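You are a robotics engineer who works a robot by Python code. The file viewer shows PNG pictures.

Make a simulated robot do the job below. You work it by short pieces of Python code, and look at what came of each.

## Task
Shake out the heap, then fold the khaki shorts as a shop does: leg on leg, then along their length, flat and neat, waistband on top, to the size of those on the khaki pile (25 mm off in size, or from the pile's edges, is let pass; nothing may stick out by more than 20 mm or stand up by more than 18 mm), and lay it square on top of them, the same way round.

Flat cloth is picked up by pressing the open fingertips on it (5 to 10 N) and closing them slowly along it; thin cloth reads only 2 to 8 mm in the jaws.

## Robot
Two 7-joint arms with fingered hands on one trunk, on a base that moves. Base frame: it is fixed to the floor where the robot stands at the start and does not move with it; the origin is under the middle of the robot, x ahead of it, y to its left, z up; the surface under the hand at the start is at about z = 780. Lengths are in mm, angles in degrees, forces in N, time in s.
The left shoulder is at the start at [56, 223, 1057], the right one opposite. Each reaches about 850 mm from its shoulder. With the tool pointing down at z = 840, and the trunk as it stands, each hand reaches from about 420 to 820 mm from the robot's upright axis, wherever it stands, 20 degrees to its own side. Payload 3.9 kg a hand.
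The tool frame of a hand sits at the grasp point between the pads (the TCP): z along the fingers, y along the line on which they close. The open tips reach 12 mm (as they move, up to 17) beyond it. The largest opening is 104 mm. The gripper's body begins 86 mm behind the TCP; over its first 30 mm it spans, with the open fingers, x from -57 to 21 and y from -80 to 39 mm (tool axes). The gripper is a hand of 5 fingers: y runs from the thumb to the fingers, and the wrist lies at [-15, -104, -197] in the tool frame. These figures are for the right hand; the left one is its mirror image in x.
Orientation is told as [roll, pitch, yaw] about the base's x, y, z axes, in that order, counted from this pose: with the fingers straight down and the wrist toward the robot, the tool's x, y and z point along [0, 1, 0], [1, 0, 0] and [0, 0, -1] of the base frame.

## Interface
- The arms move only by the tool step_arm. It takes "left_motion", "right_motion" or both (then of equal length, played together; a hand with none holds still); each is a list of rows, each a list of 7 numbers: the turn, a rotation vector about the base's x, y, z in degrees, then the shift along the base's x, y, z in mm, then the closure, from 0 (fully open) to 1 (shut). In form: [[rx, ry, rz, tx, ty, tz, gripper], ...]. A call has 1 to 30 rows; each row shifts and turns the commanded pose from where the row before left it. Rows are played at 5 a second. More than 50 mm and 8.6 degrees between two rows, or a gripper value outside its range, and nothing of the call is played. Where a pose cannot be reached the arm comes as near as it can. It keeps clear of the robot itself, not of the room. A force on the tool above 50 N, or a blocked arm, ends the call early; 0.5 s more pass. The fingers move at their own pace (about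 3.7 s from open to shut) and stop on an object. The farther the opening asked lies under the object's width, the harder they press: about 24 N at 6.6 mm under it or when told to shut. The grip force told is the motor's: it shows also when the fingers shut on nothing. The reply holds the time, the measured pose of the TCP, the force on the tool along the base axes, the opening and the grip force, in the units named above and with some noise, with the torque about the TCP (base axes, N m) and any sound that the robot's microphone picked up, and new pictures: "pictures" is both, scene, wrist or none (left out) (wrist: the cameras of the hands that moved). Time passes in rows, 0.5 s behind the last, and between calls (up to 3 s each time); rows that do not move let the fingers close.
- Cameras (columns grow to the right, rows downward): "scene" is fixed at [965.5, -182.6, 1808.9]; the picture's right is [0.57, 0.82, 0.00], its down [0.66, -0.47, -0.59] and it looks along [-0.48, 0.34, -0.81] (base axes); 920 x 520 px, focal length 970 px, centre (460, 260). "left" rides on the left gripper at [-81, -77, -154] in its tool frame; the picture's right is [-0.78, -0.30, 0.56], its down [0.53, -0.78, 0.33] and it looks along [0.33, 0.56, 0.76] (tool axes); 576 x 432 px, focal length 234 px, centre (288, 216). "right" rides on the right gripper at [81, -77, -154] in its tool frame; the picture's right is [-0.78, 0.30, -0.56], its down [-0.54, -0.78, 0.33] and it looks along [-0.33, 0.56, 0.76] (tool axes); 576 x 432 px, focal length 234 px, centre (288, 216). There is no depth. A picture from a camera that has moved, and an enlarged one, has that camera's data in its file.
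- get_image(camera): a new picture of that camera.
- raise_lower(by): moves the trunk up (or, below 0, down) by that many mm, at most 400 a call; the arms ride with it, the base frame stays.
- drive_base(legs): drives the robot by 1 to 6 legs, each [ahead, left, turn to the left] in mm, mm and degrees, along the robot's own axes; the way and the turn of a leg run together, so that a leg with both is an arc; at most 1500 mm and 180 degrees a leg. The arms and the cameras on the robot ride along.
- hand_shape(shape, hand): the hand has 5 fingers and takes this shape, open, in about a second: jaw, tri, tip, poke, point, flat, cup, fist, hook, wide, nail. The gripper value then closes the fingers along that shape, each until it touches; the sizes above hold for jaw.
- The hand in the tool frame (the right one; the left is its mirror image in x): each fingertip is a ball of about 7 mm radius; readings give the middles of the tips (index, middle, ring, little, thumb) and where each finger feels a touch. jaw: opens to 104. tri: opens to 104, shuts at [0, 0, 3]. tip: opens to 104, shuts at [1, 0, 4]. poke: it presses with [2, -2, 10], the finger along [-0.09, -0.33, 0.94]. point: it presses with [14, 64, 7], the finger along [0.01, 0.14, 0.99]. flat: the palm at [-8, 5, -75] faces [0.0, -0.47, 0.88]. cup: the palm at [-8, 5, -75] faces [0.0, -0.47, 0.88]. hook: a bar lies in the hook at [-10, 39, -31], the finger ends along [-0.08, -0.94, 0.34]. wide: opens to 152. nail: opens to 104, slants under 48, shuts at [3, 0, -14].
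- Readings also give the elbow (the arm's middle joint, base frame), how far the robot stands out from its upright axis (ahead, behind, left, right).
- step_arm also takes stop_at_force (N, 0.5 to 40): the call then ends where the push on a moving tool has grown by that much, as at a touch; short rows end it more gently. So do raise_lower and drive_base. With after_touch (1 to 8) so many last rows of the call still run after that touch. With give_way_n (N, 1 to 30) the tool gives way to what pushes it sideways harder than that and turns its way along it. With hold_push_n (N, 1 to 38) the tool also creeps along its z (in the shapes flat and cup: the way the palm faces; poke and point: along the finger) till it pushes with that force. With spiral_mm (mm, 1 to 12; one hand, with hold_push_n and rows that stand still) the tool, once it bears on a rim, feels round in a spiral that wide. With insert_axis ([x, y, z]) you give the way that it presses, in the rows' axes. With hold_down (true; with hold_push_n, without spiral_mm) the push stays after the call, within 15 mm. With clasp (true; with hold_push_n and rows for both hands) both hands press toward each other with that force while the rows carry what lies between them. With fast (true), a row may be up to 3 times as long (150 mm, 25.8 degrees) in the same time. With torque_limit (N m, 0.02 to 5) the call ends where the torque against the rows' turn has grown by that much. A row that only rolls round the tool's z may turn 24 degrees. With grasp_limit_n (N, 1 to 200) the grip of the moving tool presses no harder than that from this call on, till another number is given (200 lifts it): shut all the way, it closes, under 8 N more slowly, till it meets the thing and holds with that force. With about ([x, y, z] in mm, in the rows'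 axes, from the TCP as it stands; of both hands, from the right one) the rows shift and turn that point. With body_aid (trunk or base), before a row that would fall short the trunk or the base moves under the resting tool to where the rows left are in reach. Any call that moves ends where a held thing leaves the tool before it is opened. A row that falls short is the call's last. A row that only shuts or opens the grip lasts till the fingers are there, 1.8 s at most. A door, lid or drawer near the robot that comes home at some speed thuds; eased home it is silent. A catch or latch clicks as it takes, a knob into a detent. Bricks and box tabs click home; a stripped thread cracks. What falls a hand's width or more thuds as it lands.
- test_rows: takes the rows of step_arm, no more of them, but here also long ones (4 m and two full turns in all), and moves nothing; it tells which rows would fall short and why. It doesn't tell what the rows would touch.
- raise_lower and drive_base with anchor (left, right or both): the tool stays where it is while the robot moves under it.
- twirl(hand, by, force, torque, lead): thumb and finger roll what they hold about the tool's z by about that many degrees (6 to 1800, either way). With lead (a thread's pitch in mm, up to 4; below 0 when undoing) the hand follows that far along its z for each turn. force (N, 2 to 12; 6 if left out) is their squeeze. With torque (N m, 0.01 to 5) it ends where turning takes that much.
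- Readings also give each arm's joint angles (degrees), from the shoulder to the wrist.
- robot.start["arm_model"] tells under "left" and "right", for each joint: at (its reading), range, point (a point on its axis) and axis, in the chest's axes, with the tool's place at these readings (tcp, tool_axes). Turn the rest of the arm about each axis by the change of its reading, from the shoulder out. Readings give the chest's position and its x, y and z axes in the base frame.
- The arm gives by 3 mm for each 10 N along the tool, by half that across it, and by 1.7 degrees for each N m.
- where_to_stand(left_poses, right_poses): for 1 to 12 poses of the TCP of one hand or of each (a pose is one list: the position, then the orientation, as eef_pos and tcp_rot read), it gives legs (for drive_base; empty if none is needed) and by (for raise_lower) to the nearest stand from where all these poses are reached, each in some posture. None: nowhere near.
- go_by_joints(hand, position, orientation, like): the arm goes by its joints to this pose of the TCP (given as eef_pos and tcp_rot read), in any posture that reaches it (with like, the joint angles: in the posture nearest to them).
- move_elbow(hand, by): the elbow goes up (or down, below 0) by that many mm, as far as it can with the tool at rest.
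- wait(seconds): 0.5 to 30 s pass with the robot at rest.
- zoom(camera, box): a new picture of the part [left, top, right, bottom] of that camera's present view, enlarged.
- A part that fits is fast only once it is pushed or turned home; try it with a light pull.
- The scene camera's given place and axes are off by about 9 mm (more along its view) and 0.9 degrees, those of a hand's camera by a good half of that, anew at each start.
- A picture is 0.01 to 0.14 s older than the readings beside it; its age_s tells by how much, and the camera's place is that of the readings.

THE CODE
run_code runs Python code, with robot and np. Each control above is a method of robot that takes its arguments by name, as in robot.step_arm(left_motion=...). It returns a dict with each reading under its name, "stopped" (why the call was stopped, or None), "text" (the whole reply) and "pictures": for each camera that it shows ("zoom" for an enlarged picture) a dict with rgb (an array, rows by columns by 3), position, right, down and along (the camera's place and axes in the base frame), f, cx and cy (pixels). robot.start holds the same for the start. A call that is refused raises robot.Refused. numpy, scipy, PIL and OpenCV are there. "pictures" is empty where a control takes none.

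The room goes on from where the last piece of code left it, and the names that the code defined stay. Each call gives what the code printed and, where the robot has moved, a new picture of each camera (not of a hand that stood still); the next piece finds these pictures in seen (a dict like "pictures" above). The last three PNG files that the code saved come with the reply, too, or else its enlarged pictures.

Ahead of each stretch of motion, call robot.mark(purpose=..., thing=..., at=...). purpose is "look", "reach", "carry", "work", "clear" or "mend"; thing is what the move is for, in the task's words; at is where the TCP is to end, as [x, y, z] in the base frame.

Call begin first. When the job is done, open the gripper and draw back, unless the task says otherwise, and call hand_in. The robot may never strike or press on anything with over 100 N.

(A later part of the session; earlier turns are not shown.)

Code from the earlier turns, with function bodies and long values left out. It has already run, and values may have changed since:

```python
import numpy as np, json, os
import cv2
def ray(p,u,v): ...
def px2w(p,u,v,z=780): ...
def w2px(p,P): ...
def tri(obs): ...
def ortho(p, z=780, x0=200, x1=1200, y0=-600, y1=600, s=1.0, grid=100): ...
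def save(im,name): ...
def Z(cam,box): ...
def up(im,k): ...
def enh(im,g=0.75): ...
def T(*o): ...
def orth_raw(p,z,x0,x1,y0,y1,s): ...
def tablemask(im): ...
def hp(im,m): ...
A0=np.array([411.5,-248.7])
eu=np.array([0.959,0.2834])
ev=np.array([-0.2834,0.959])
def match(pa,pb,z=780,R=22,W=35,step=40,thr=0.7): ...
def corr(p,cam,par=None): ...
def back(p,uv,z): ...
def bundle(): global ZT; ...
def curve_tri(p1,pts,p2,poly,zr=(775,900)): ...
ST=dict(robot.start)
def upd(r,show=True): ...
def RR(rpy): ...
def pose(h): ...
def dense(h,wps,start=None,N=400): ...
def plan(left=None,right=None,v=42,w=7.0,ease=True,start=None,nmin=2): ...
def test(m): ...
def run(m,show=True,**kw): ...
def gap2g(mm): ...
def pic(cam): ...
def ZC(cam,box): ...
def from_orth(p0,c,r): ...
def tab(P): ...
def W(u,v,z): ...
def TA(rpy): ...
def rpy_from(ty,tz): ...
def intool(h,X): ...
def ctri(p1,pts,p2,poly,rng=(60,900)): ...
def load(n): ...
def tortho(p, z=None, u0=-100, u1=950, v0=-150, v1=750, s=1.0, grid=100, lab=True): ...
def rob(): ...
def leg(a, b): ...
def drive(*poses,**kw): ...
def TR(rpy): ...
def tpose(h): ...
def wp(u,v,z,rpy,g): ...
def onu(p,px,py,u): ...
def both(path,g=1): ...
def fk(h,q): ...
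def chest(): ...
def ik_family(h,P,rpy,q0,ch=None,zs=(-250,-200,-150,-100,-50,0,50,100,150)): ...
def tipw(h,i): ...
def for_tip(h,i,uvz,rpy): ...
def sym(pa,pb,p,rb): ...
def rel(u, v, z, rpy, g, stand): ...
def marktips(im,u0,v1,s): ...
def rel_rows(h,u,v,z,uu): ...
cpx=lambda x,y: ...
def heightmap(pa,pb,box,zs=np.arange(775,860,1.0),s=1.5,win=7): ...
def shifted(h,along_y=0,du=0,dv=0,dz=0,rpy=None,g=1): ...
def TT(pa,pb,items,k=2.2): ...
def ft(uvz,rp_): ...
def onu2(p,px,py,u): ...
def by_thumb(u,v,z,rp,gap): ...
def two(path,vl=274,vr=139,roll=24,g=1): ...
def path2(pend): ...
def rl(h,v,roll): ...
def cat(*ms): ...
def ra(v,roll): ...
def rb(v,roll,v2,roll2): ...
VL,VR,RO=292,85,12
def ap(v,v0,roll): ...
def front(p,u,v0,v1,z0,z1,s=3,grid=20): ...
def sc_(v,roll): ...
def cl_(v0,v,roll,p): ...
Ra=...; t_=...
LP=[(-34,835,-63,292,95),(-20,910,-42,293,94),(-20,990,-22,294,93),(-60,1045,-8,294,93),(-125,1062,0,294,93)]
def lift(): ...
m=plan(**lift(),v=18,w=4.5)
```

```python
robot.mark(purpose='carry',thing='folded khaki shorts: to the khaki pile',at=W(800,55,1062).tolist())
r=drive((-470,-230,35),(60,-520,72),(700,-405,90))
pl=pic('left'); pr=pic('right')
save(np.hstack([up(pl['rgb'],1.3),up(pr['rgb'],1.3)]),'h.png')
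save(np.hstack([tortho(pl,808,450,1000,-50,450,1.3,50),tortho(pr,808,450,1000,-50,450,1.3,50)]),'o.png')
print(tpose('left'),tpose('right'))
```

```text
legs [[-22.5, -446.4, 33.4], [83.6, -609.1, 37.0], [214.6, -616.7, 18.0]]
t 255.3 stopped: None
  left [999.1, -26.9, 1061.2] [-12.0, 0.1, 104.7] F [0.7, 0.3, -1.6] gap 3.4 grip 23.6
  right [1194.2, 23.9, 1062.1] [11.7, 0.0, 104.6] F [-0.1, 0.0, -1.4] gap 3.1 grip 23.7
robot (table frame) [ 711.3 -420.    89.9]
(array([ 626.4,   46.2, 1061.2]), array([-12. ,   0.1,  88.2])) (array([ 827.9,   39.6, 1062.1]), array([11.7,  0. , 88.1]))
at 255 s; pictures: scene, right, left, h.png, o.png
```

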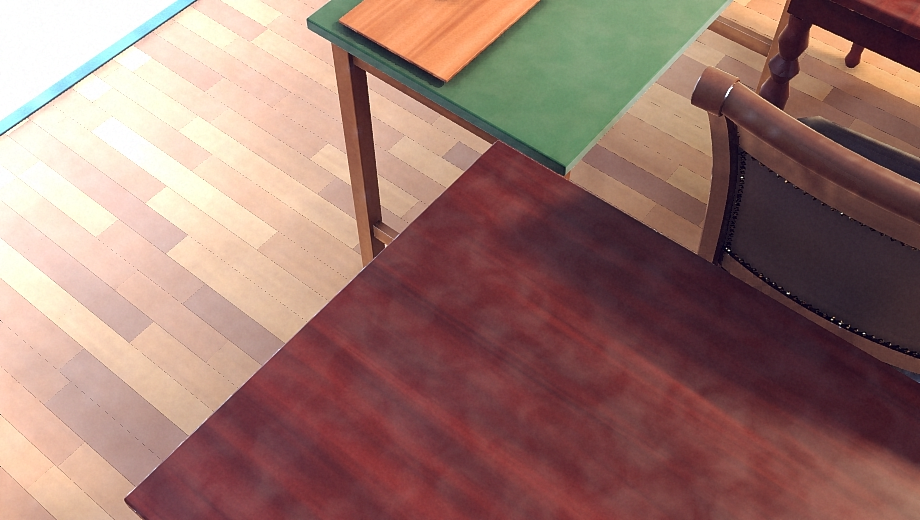

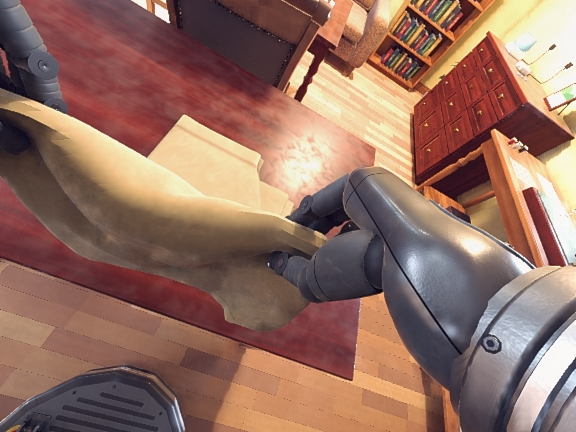

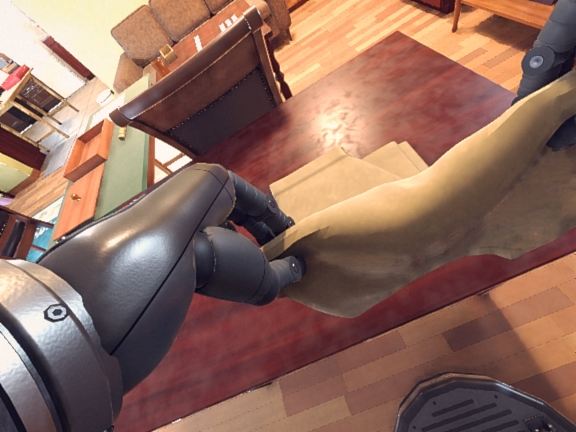

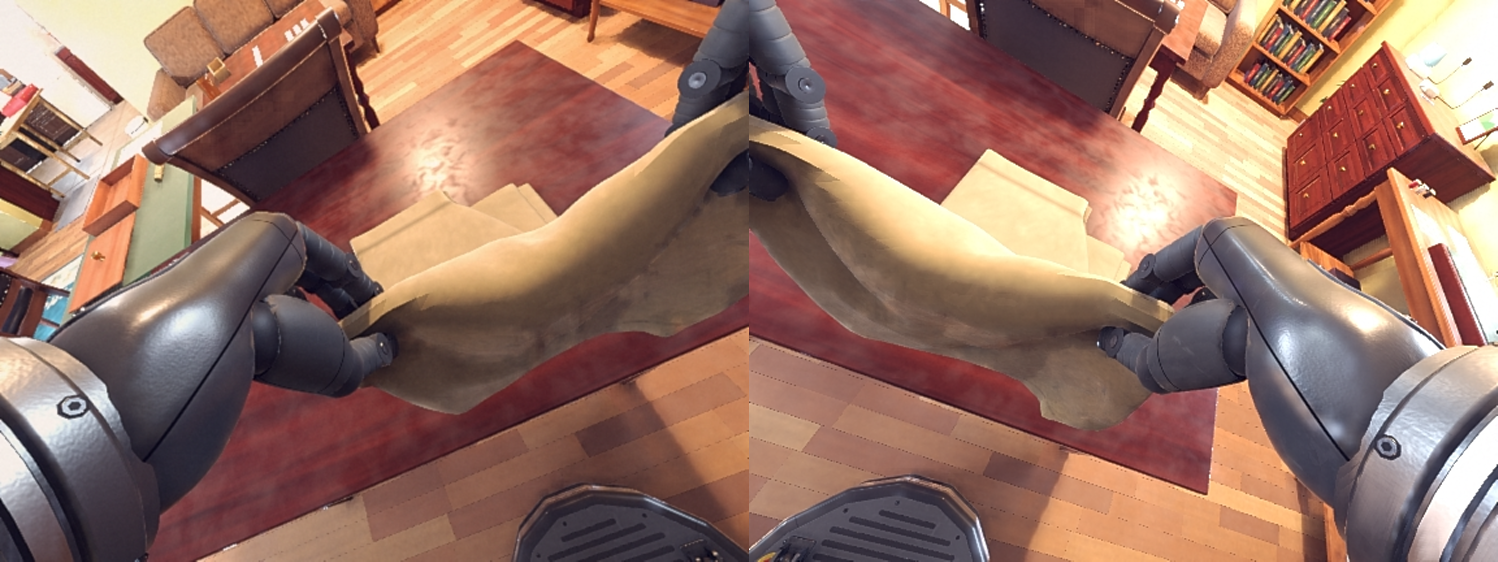

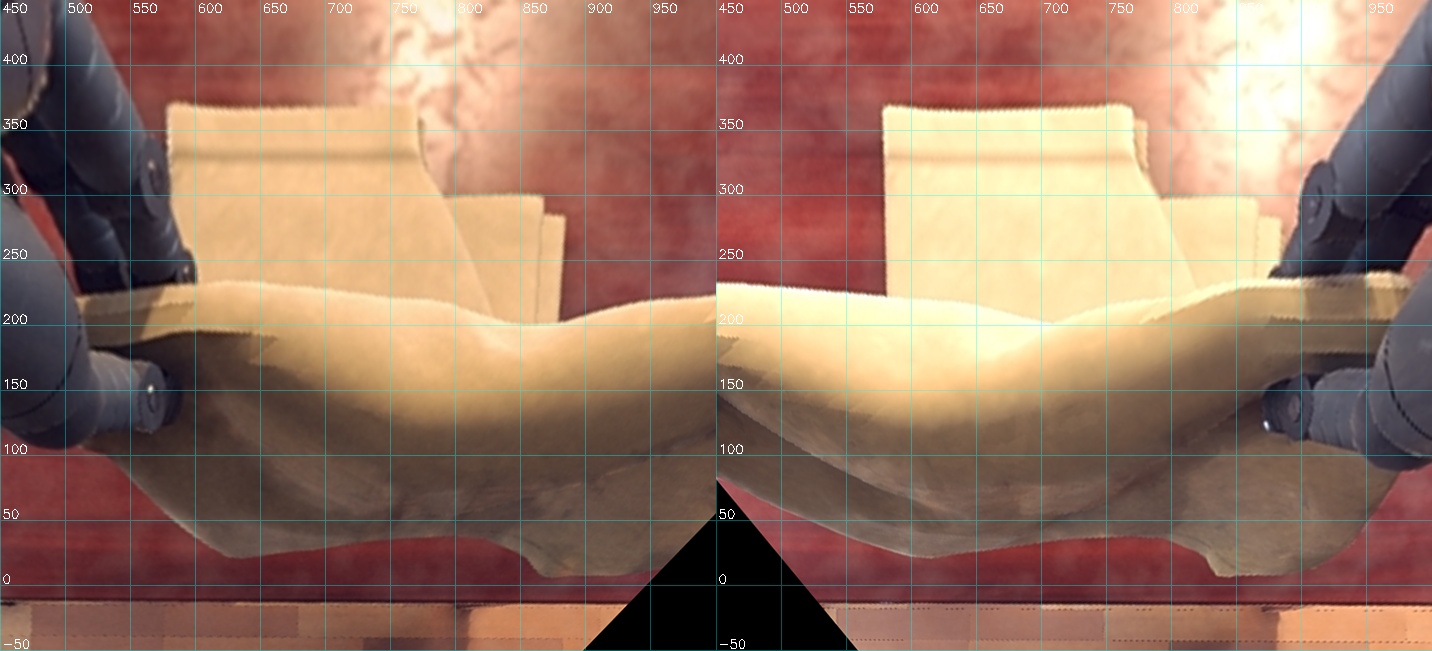

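```python
zl=ZC('left',[255,110,445,252]); zr=ZC('right',[135,95,315,230])
save(np.hstack([up(zl['rgb'],1.3),up(zr['rgb'],1.3)]),'z.png')
ims=[np.hstack([tortho(zl,z,550,920,200,400,2,20),tortho(zr,z,550,920,200,400,2,20)]) for z in (800,812)]
save(np.vstack(ims),'o.png')
ga=ZC('left',[200,170,400,320]); gb=ZC('right',[200,170,400,320]); gc=ZC('left',[456,40,576,180]); gd=ZC('right',[0,40,120,180])
f=lambda p:cv2.resize(enh(p['rgb']),(int(p['rgb'].shape[1]*432/p['rgb'].shape[0]),432))
A=np.hstack([f(ga),f(gc)]); B=np.hstack([f(gd),f(gb)]); w=min(A.shape[1],B.shape[1])
save(np.vstack([A[:,:w],B[:,:w]]),'g.png')
print(tab(zl['position']),tab(zr['position']))
```

```text
[ 671.426924    -32.7298415  1224.99471558] [ 778.43803097  -37.36789252 1228.56417736]
at 256 s; pictures: z.png, o.png, g.png
```

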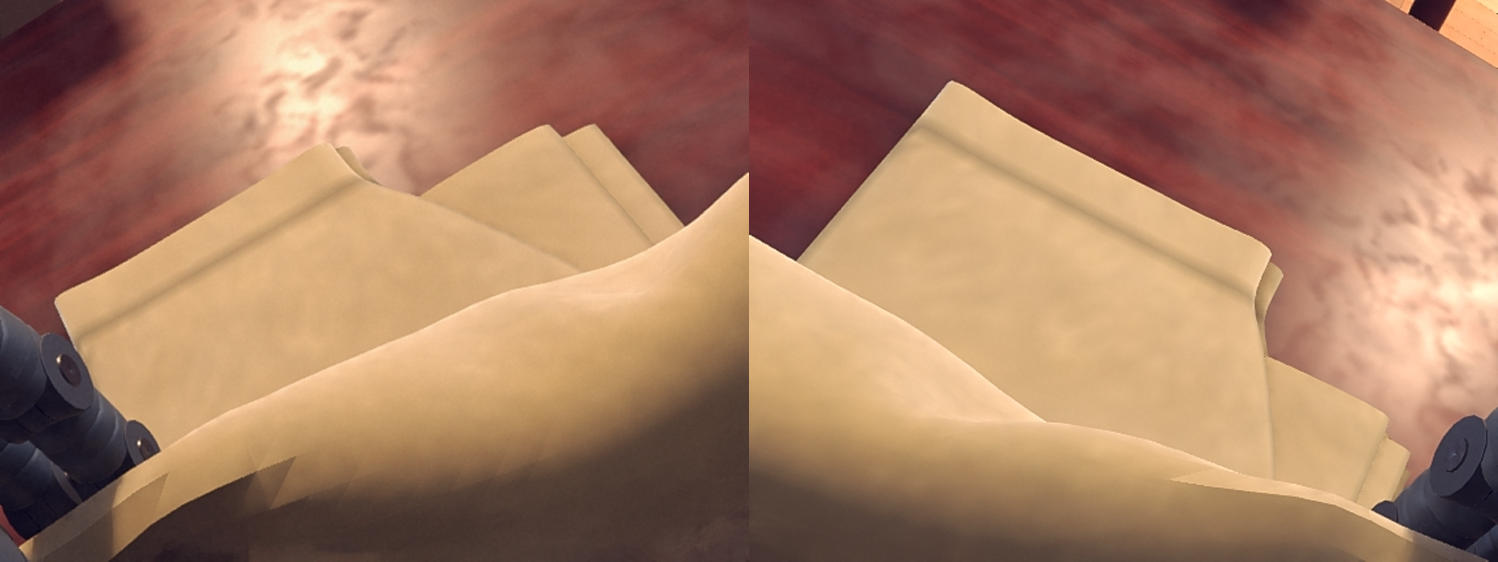

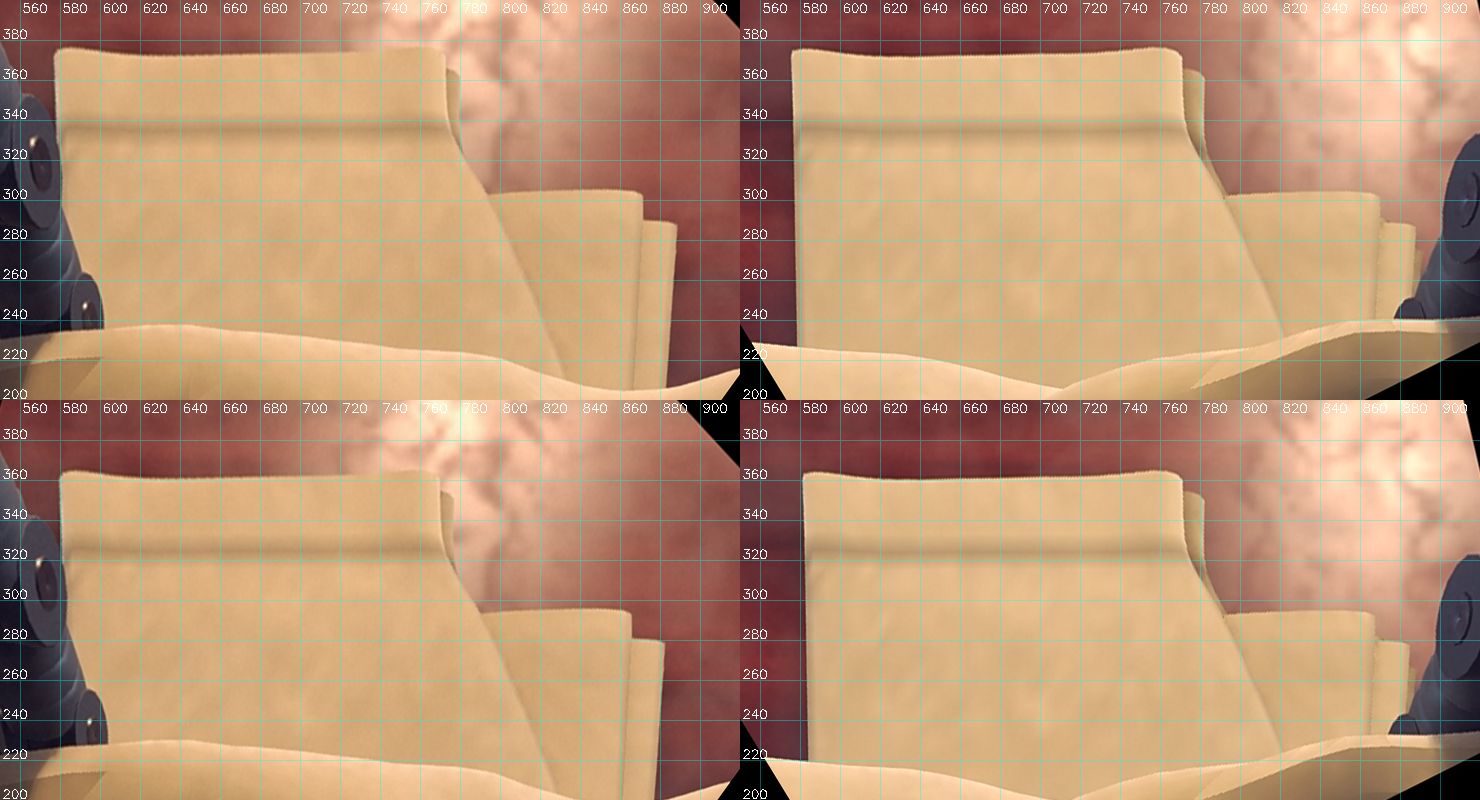

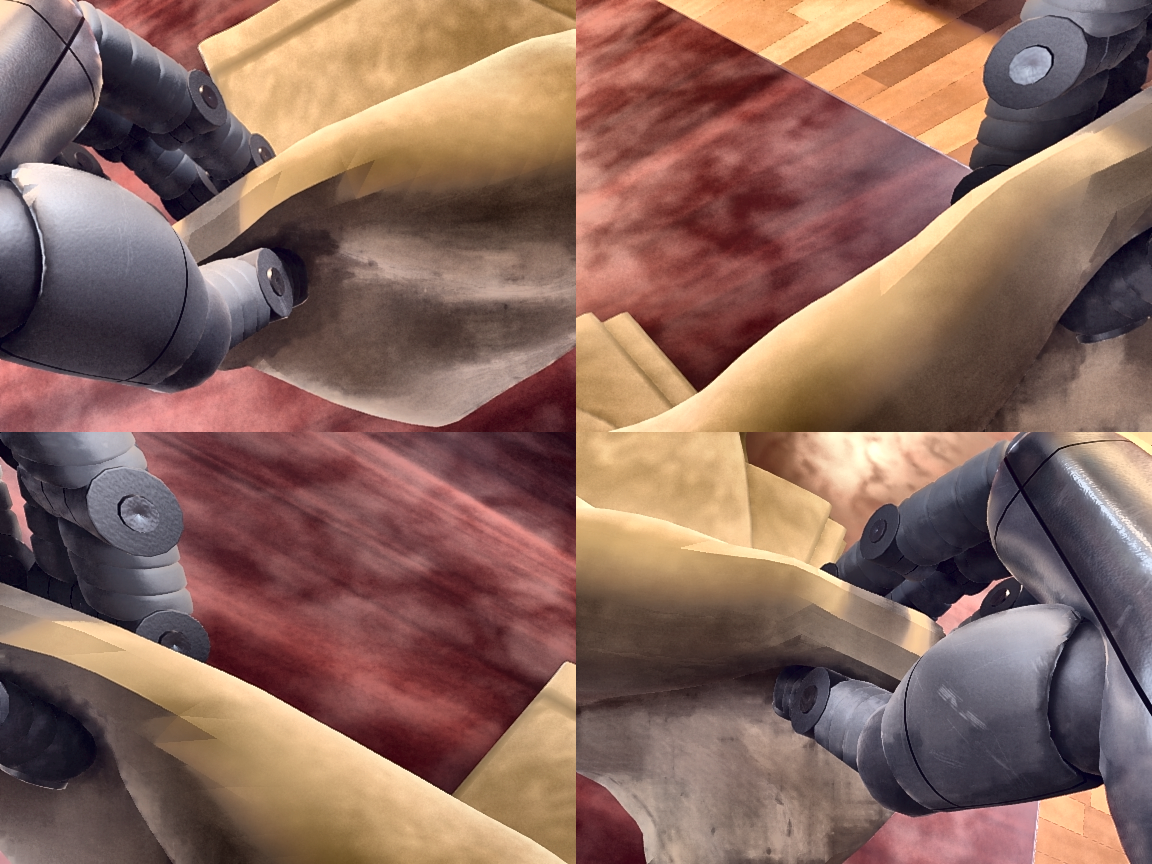

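```python
UL,UR=613,815
def lay(path): return dict(left=[wp(UL,v,z,[-RO,p,90],1) for v,z,p in path],right=[wp(UR,v,z,[RO,p,90],1) for v,z,p in path])
OUT=[(220,1064,-7),(350,1060,-13),(390,1045,-16)]
DOWN=[(375,1014,-19),(320,964,-28),(255,910,-40),(200,868,-50),(165,846,-55)]
m=plan(**lay(OUT),v=20,w=4); print(len(m['left_motion']),test(m))
print(test(plan(**lay(OUT+DOWN+[(147,836,-56)]),v=40)))
robot.mark(purpose='carry',thing='folded khaki shorts: over the khaki pile',at=W(UR,390,1045).tolist())
r=run(m)
pl=pic('left'); pr=pic('right')
save(np.hstack([tortho(pl,806,480,980,150,500,1.4,50),tortho(pr,806,480,980,150,500,1.4,50)]),'o.png')
```

```text
19 {'every row is in reach': ''}
{'every row is in reach': ''}
t 260.9 stopped: None
  left [890.7, 298.5, 1044.6] [-11.9, -15.9, 106.2] F [-0.5, 0.0, -1.2] gap 3.4 grip 24.5
  right [1083.1, 357.0, 1044.6] [12.0, -16.1, 106.5] F [0.1, 0.0, -1.0] gap 2.9 grip 24.0
   left joints allow a turn about the tool's z of : [20.0, -30.0]
   right joints allow a turn about the tool's z of : [30.0, -20.0]
at 261 s; pictures: scene, right, left, o.png
```

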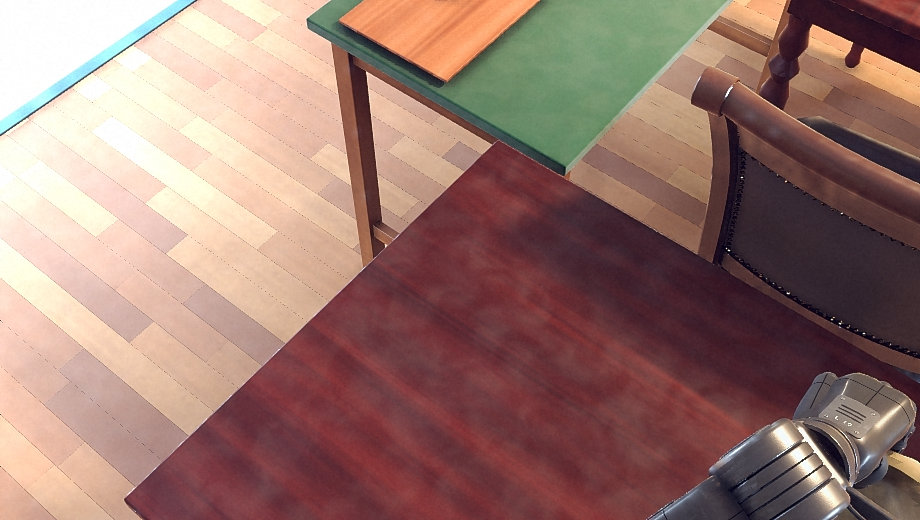

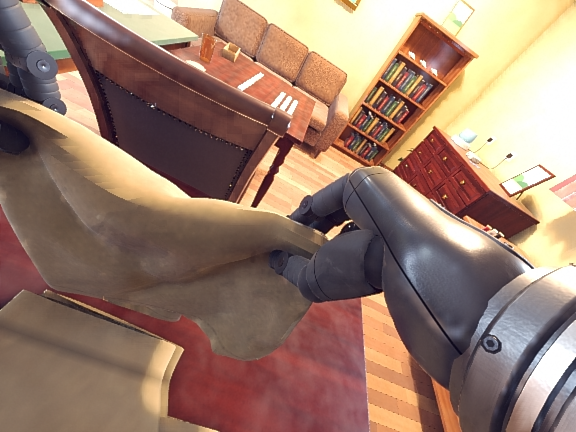

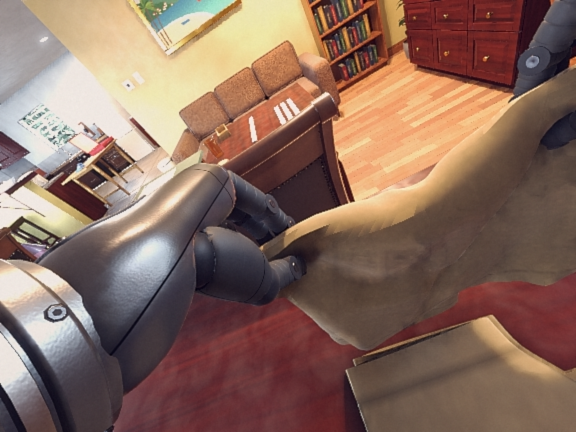

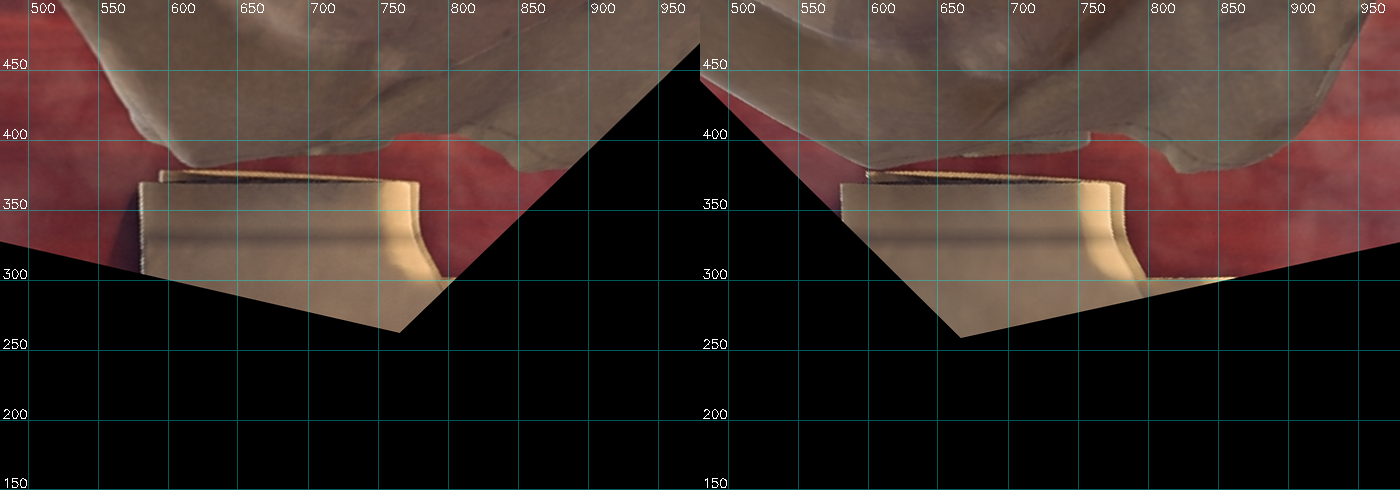

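```python
zr=ZC('right',[130,240,340,400]); zl=ZC('left',[290,250,576,420])
save(np.hstack([up(enh(zl['rgb']),1.3)[:430],up(enh(zr['rgb']),1.3)[:430]]) if min(zl['rgb'].shape[0],zr['rgb'].shape[0])*1.3>=430 else enh(zr['rgb']),'z.png')
save(up(enh(zr['rgb']),1.6),'z2.png')
```

```text
at 262 s; pictures: z.png, z2.png
```

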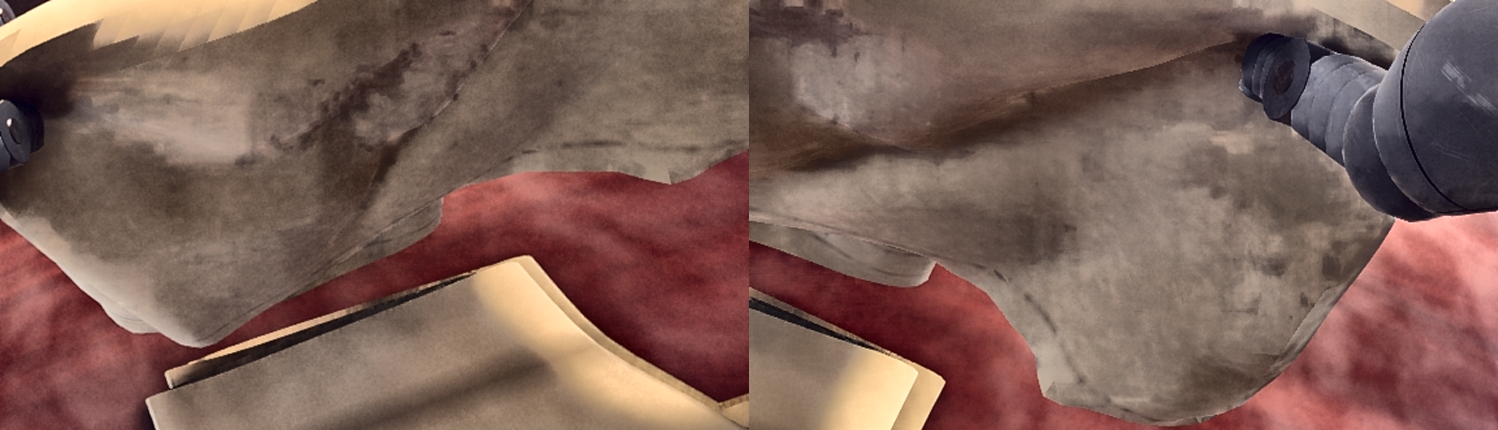

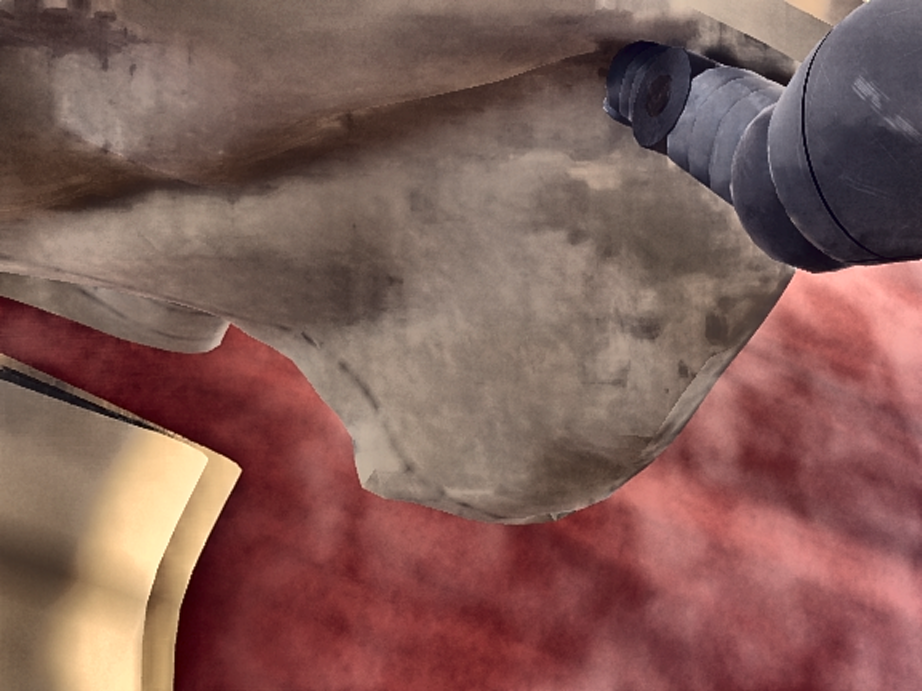

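```python
m=plan(**lay([(375,1014,-19),(320,964,-28),(280,930,-35)]),v=13,w=4); print(len(m['left_motion']),test(m))
robot.mark(purpose='carry',thing='folded khaki shorts: lay on the khaki pile',at=W(UR,147,836).tolist())
r=run(m)
pl=pic('left'); pr=pic('right')
save(np.hstack([up(enh(pl['rgb']),1.3),up(enh(pr['rgb']),1.3)]),'h.png')
```

```text
14 {'every row is in reach': ''}
t 266.4 stopped: None
  left [919.2, 193.9, 929.8] [-12.2, -35.1, 106.8] F [-1.1, 0.0, 0.6] gap 3.3 grip 24.3
  right [1114.2, 250.8, 929.5] [12.0, -34.6, 106.3] F [-0.2, 0.3, 0.2] gap 2.2 grip 23.5
   left joints allow a turn about the tool's z of : [40.0, -160.0]
   right joints allow a turn about the tool's z of : [160.0, -40.0]
at 267 s; pictures: scene, right, left, h.png
```

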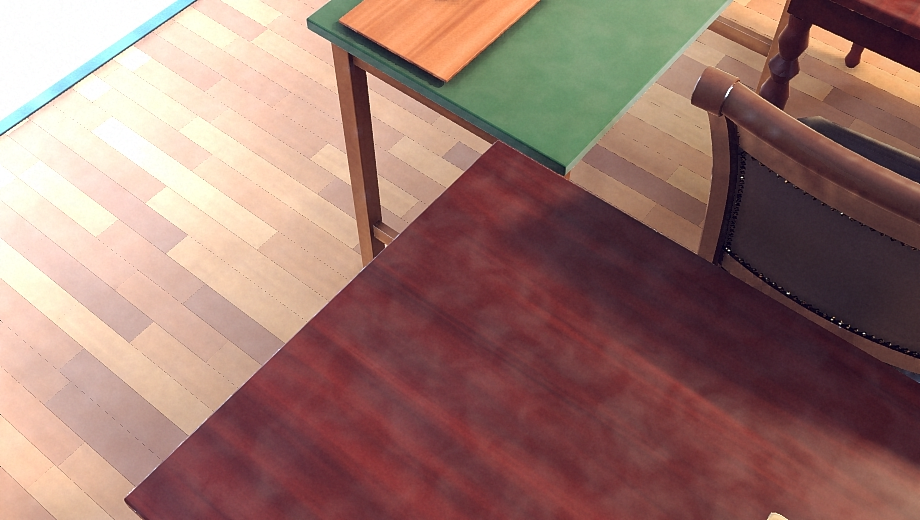

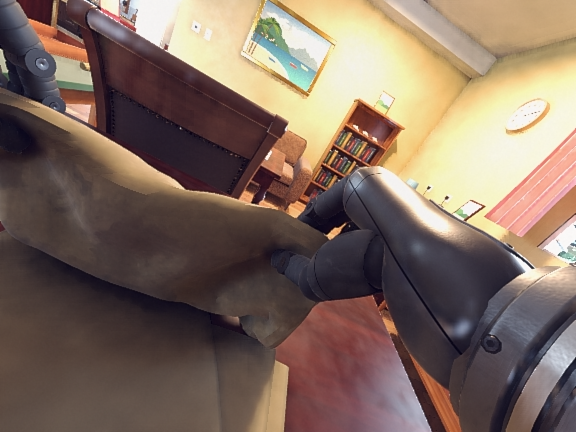

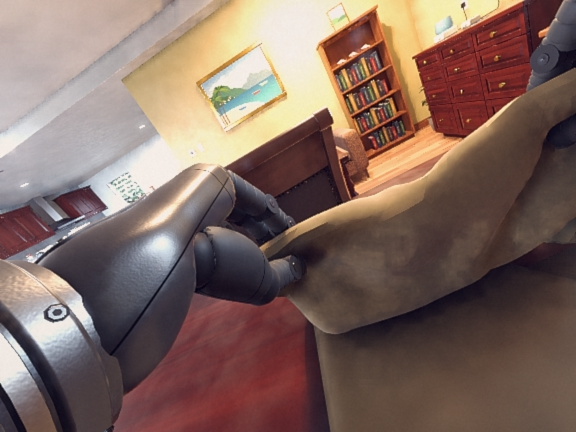

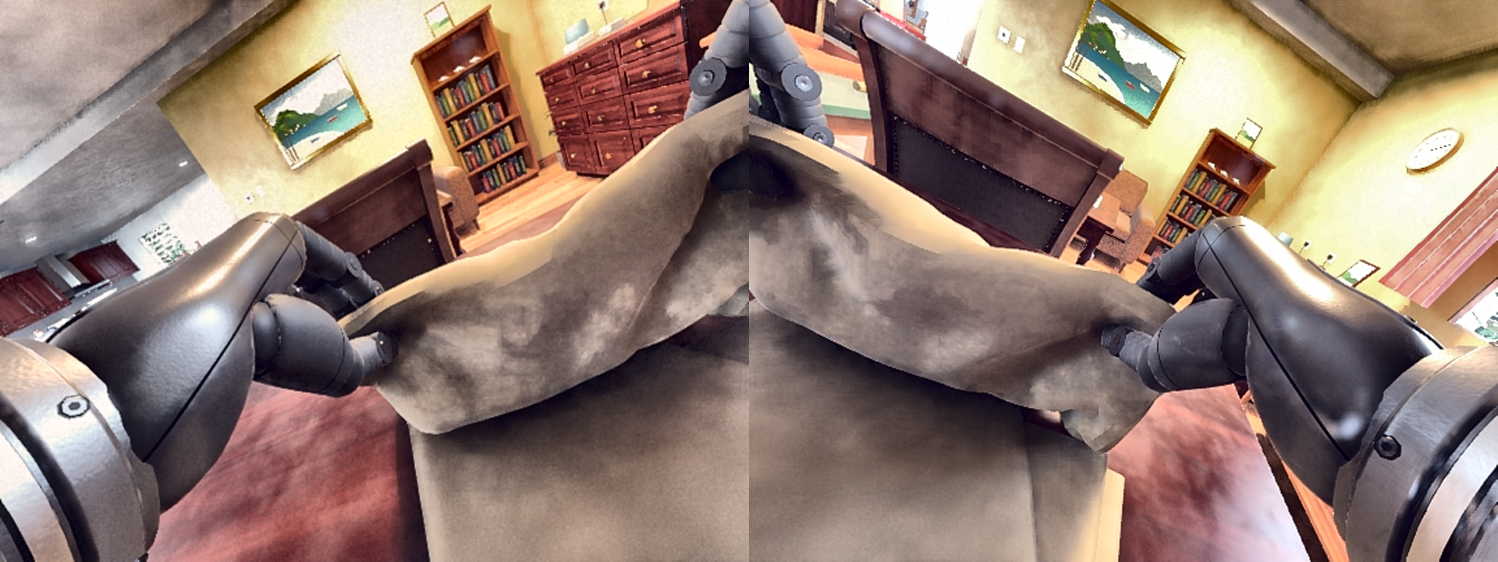

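```python
zr=ZC('right',[190,270,330,400])
g=lambda im:(np.clip((im/255.)**0.6*1.25,0,1)*255).astype(np.uint8)
save(up(g(zr['rgb']),1.8),'z.png')
save(np.hstack([g(tortho(pl,808,520,940,180,420,1.7,20)),g(tortho(pr,808,520,940,180,420,1.7,20))]),'o.png')
```

```text
at 267 s; pictures: z.png, o.png
```

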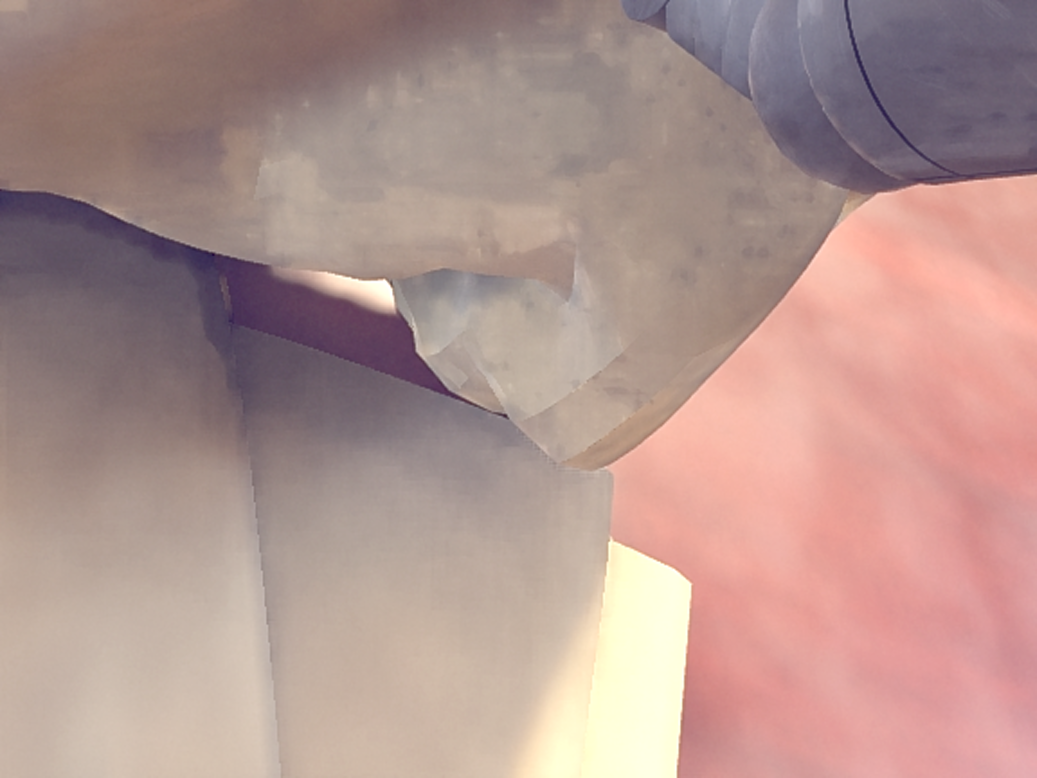

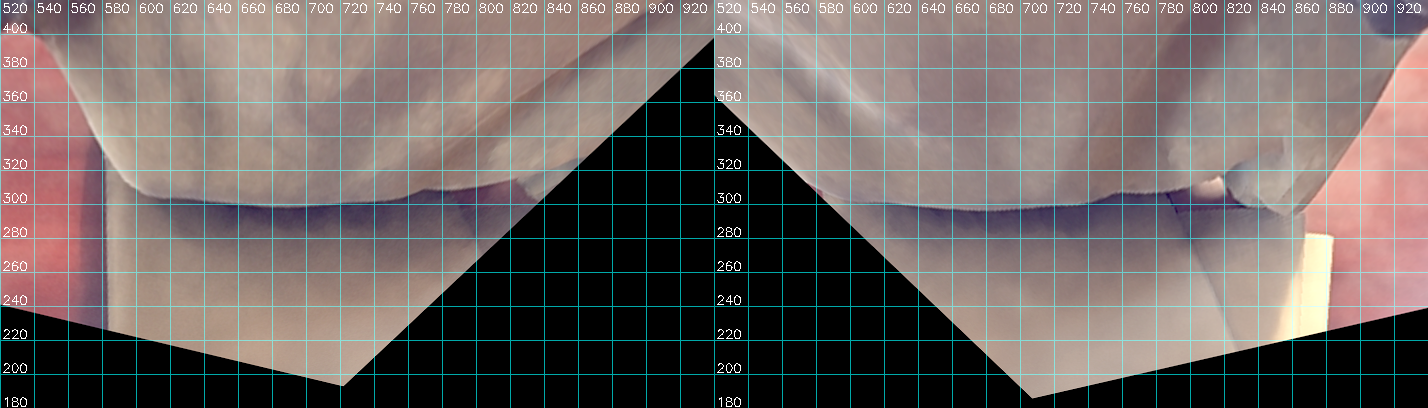

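```python
m=plan(**lay([(235,897,-43),(190,864,-51),(160,847,-55)]),v=12,w=4); print(len(m['left_motion']),test(m))
r=run(m)
pl=pic('left'); pr=pic('right')
save(np.hstack([up(g(pl['rgb']),1.3),up(g(pr['rgb']),1.3)]),'h.png')
def front2(p,v,u0,u1,z0,z1,s=3,grid=20):
    U,Zz=np.meshgrid(np.arange(u0,u1,1/s),np.arange(z1,z0,-1/s))
    P=np.concatenate([A0+U[...,None]*eu+v*ev,Zz[...,None]],-1)
    uv=w2px(p,P).astype(np.float32); uv[(P-p['position'])@p['along']<=1]=-10
    im=cv2.remap(np.ascontiguousarray(p['rgb']),uv[...,0],uv[...,1],cv2.INTER_CUBIC); ov=im.copy()
    for u in range(int(np.ceil(u0/grid))*grid,int(u1),grid): cv2.line(ov,(int((u-u0)*s),0),(int((u-u0)*s),im.shape[0]),(0,255,255),1); cv2.putText(im,str(u),(int((u-u0)*s)+2,12),0,0.42,(255,255,255),1)
    for z in range(int(np.ceil(z0/grid))*grid,int(z1),grid): cv2.line(ov,(0,int((z1-z)*s)),(im.shape[1],int((z1-z)*s)),(0,255,255),1); cv2.putText(im,str(z),(2,int((z1-z)*s)-2),0,0.42,(255,255,255),1)
    return cv2.addWeighted(ov,0.2,im,0.8,0)
save(np.vstack([g(front2(pl,110,540,910,760,890,3.5)),g(front2(pr,110,540,910,760,890,3.5))]),'o.png')
print(tab(pl['position']),tab(pr['position']))
```

```text
14 {'every row is in reach': ''}
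t 270.4 stopped: None
  left [954.1, 77.7, 847.1] [-11.9, -55.0, 106.4] F [-2.3, 0.7, 0.6] gap 3.1 grip 24.1
  right [1147.4, 135.3, 847.8] [12.2, -55.5, 106.5] F [-0.5, 1.4, 0.4] gap 2.1 grip 24.1
   left joints allow a turn about the tool's z of : [320.0, -130.0]
   right joints allow a turn about the tool's z of : [130.0, -320.0]
[659.69324537 -19.42174523 875.84879663] [768.32534357 -23.39571156 877.07738437]
at 271 s; pictures: scene, right, left, h.png, o.png
```

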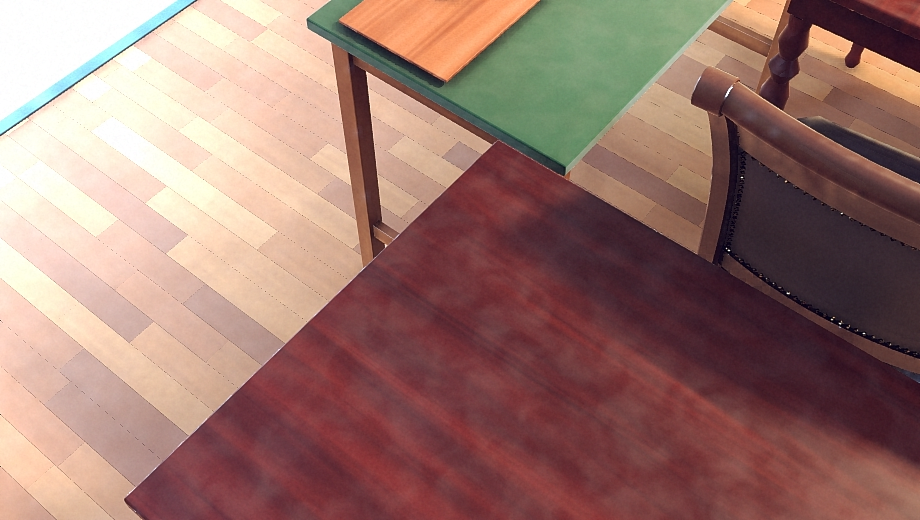

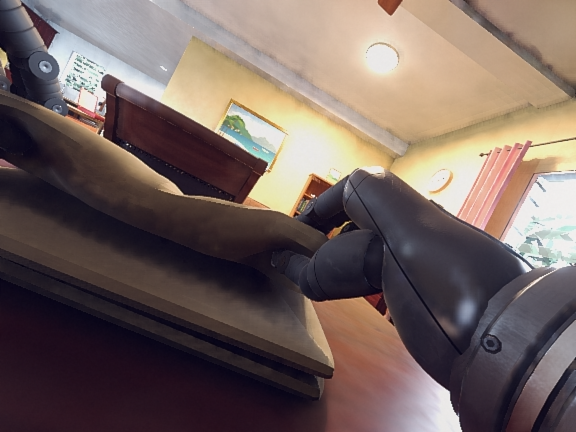

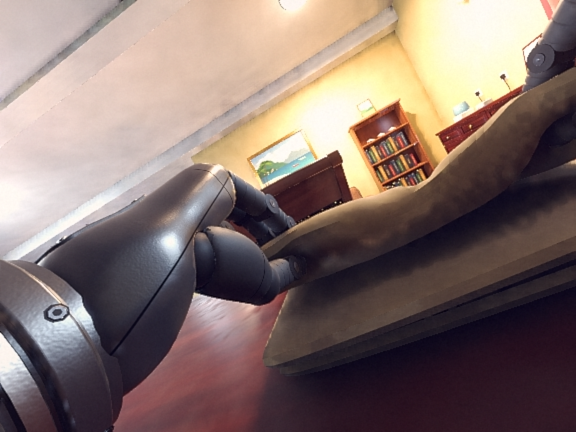

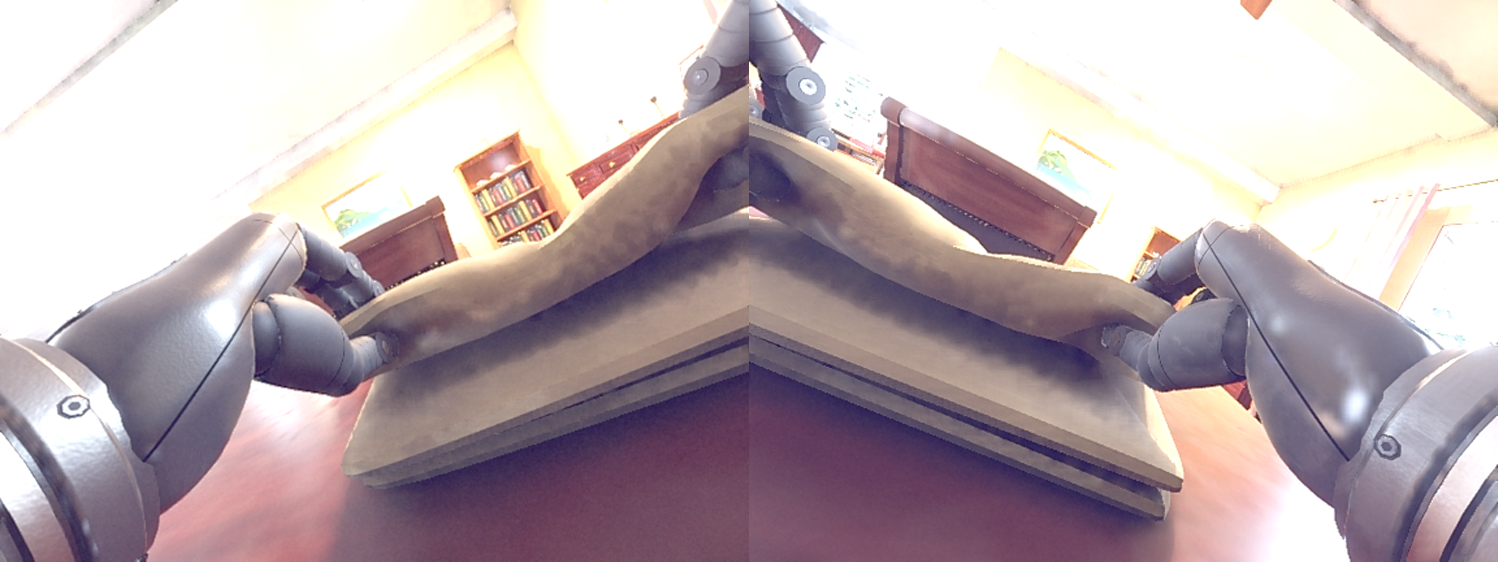

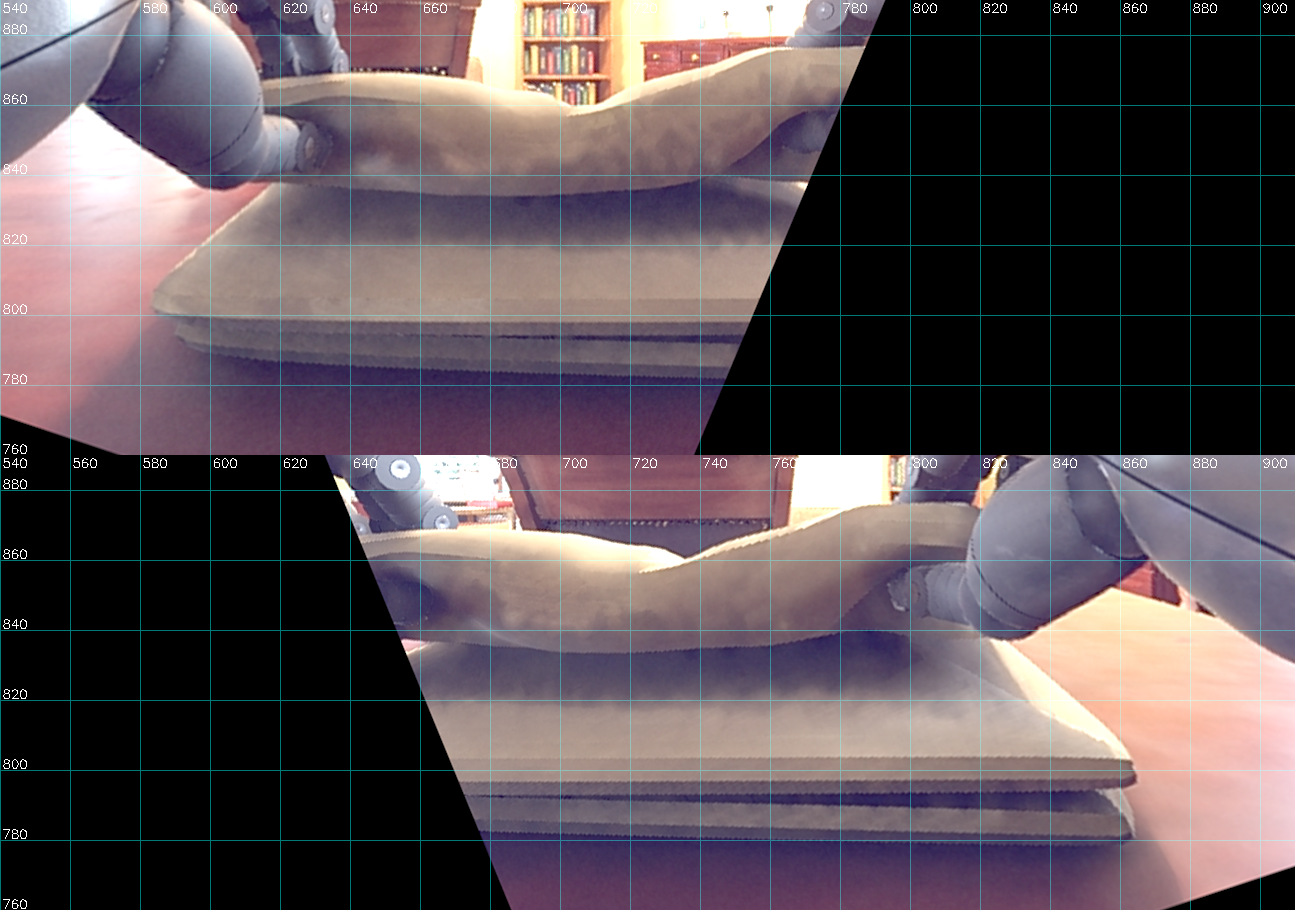

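```python
m=plan(**lay([(147,833,-56)]),v=7,nmin=4); print(test(m))
r=run(m)
for h in('left','right'): print(h,[tab(tipw(h,i)).round().tolist() for i in range(5)])
pl=pic('left'); pr=pic('right')
save(np.vstack([g(front2(pl,110,540,910,760,890,3.5)),g(front2(pr,110,540,910,760,890,3.5))]),'o.png')
```

```text
{'every row is in reach': ''}
t 271.9 stopped: None
  left [957.7, 66.4, 833.4] [-12.0, -55.8, 106.5] F [-2.8, 1.0, 1.6] gap 3.1 grip 24.1
  right [1151.7, 123.1, 832.9] [11.4, -55.7, 106.8] F [-0.9, 2.1, 0.8] gap 2.1 grip 23.7
   left joints allow a turn about the tool's z of : [320.0, -140.0]
   right joints allow a turn about the tool's z of : [140.0, -320.0]
left [[622.0, 157.0, 840.0], [603.0, 159.0, 838.0], [586.0, 156.0, 835.0], [570.0, 148.0, 840.0], [616.0, 145.0, 826.0]]
right [[810.0, 158.0, 842.0], [825.0, 157.0, 837.0], [842.0, 153.0, 833.0], [860.0, 147.0, 839.0], [810.0, 144.0, 829.0]]
at 272 s; pictures: scene, right, left, o.png
```

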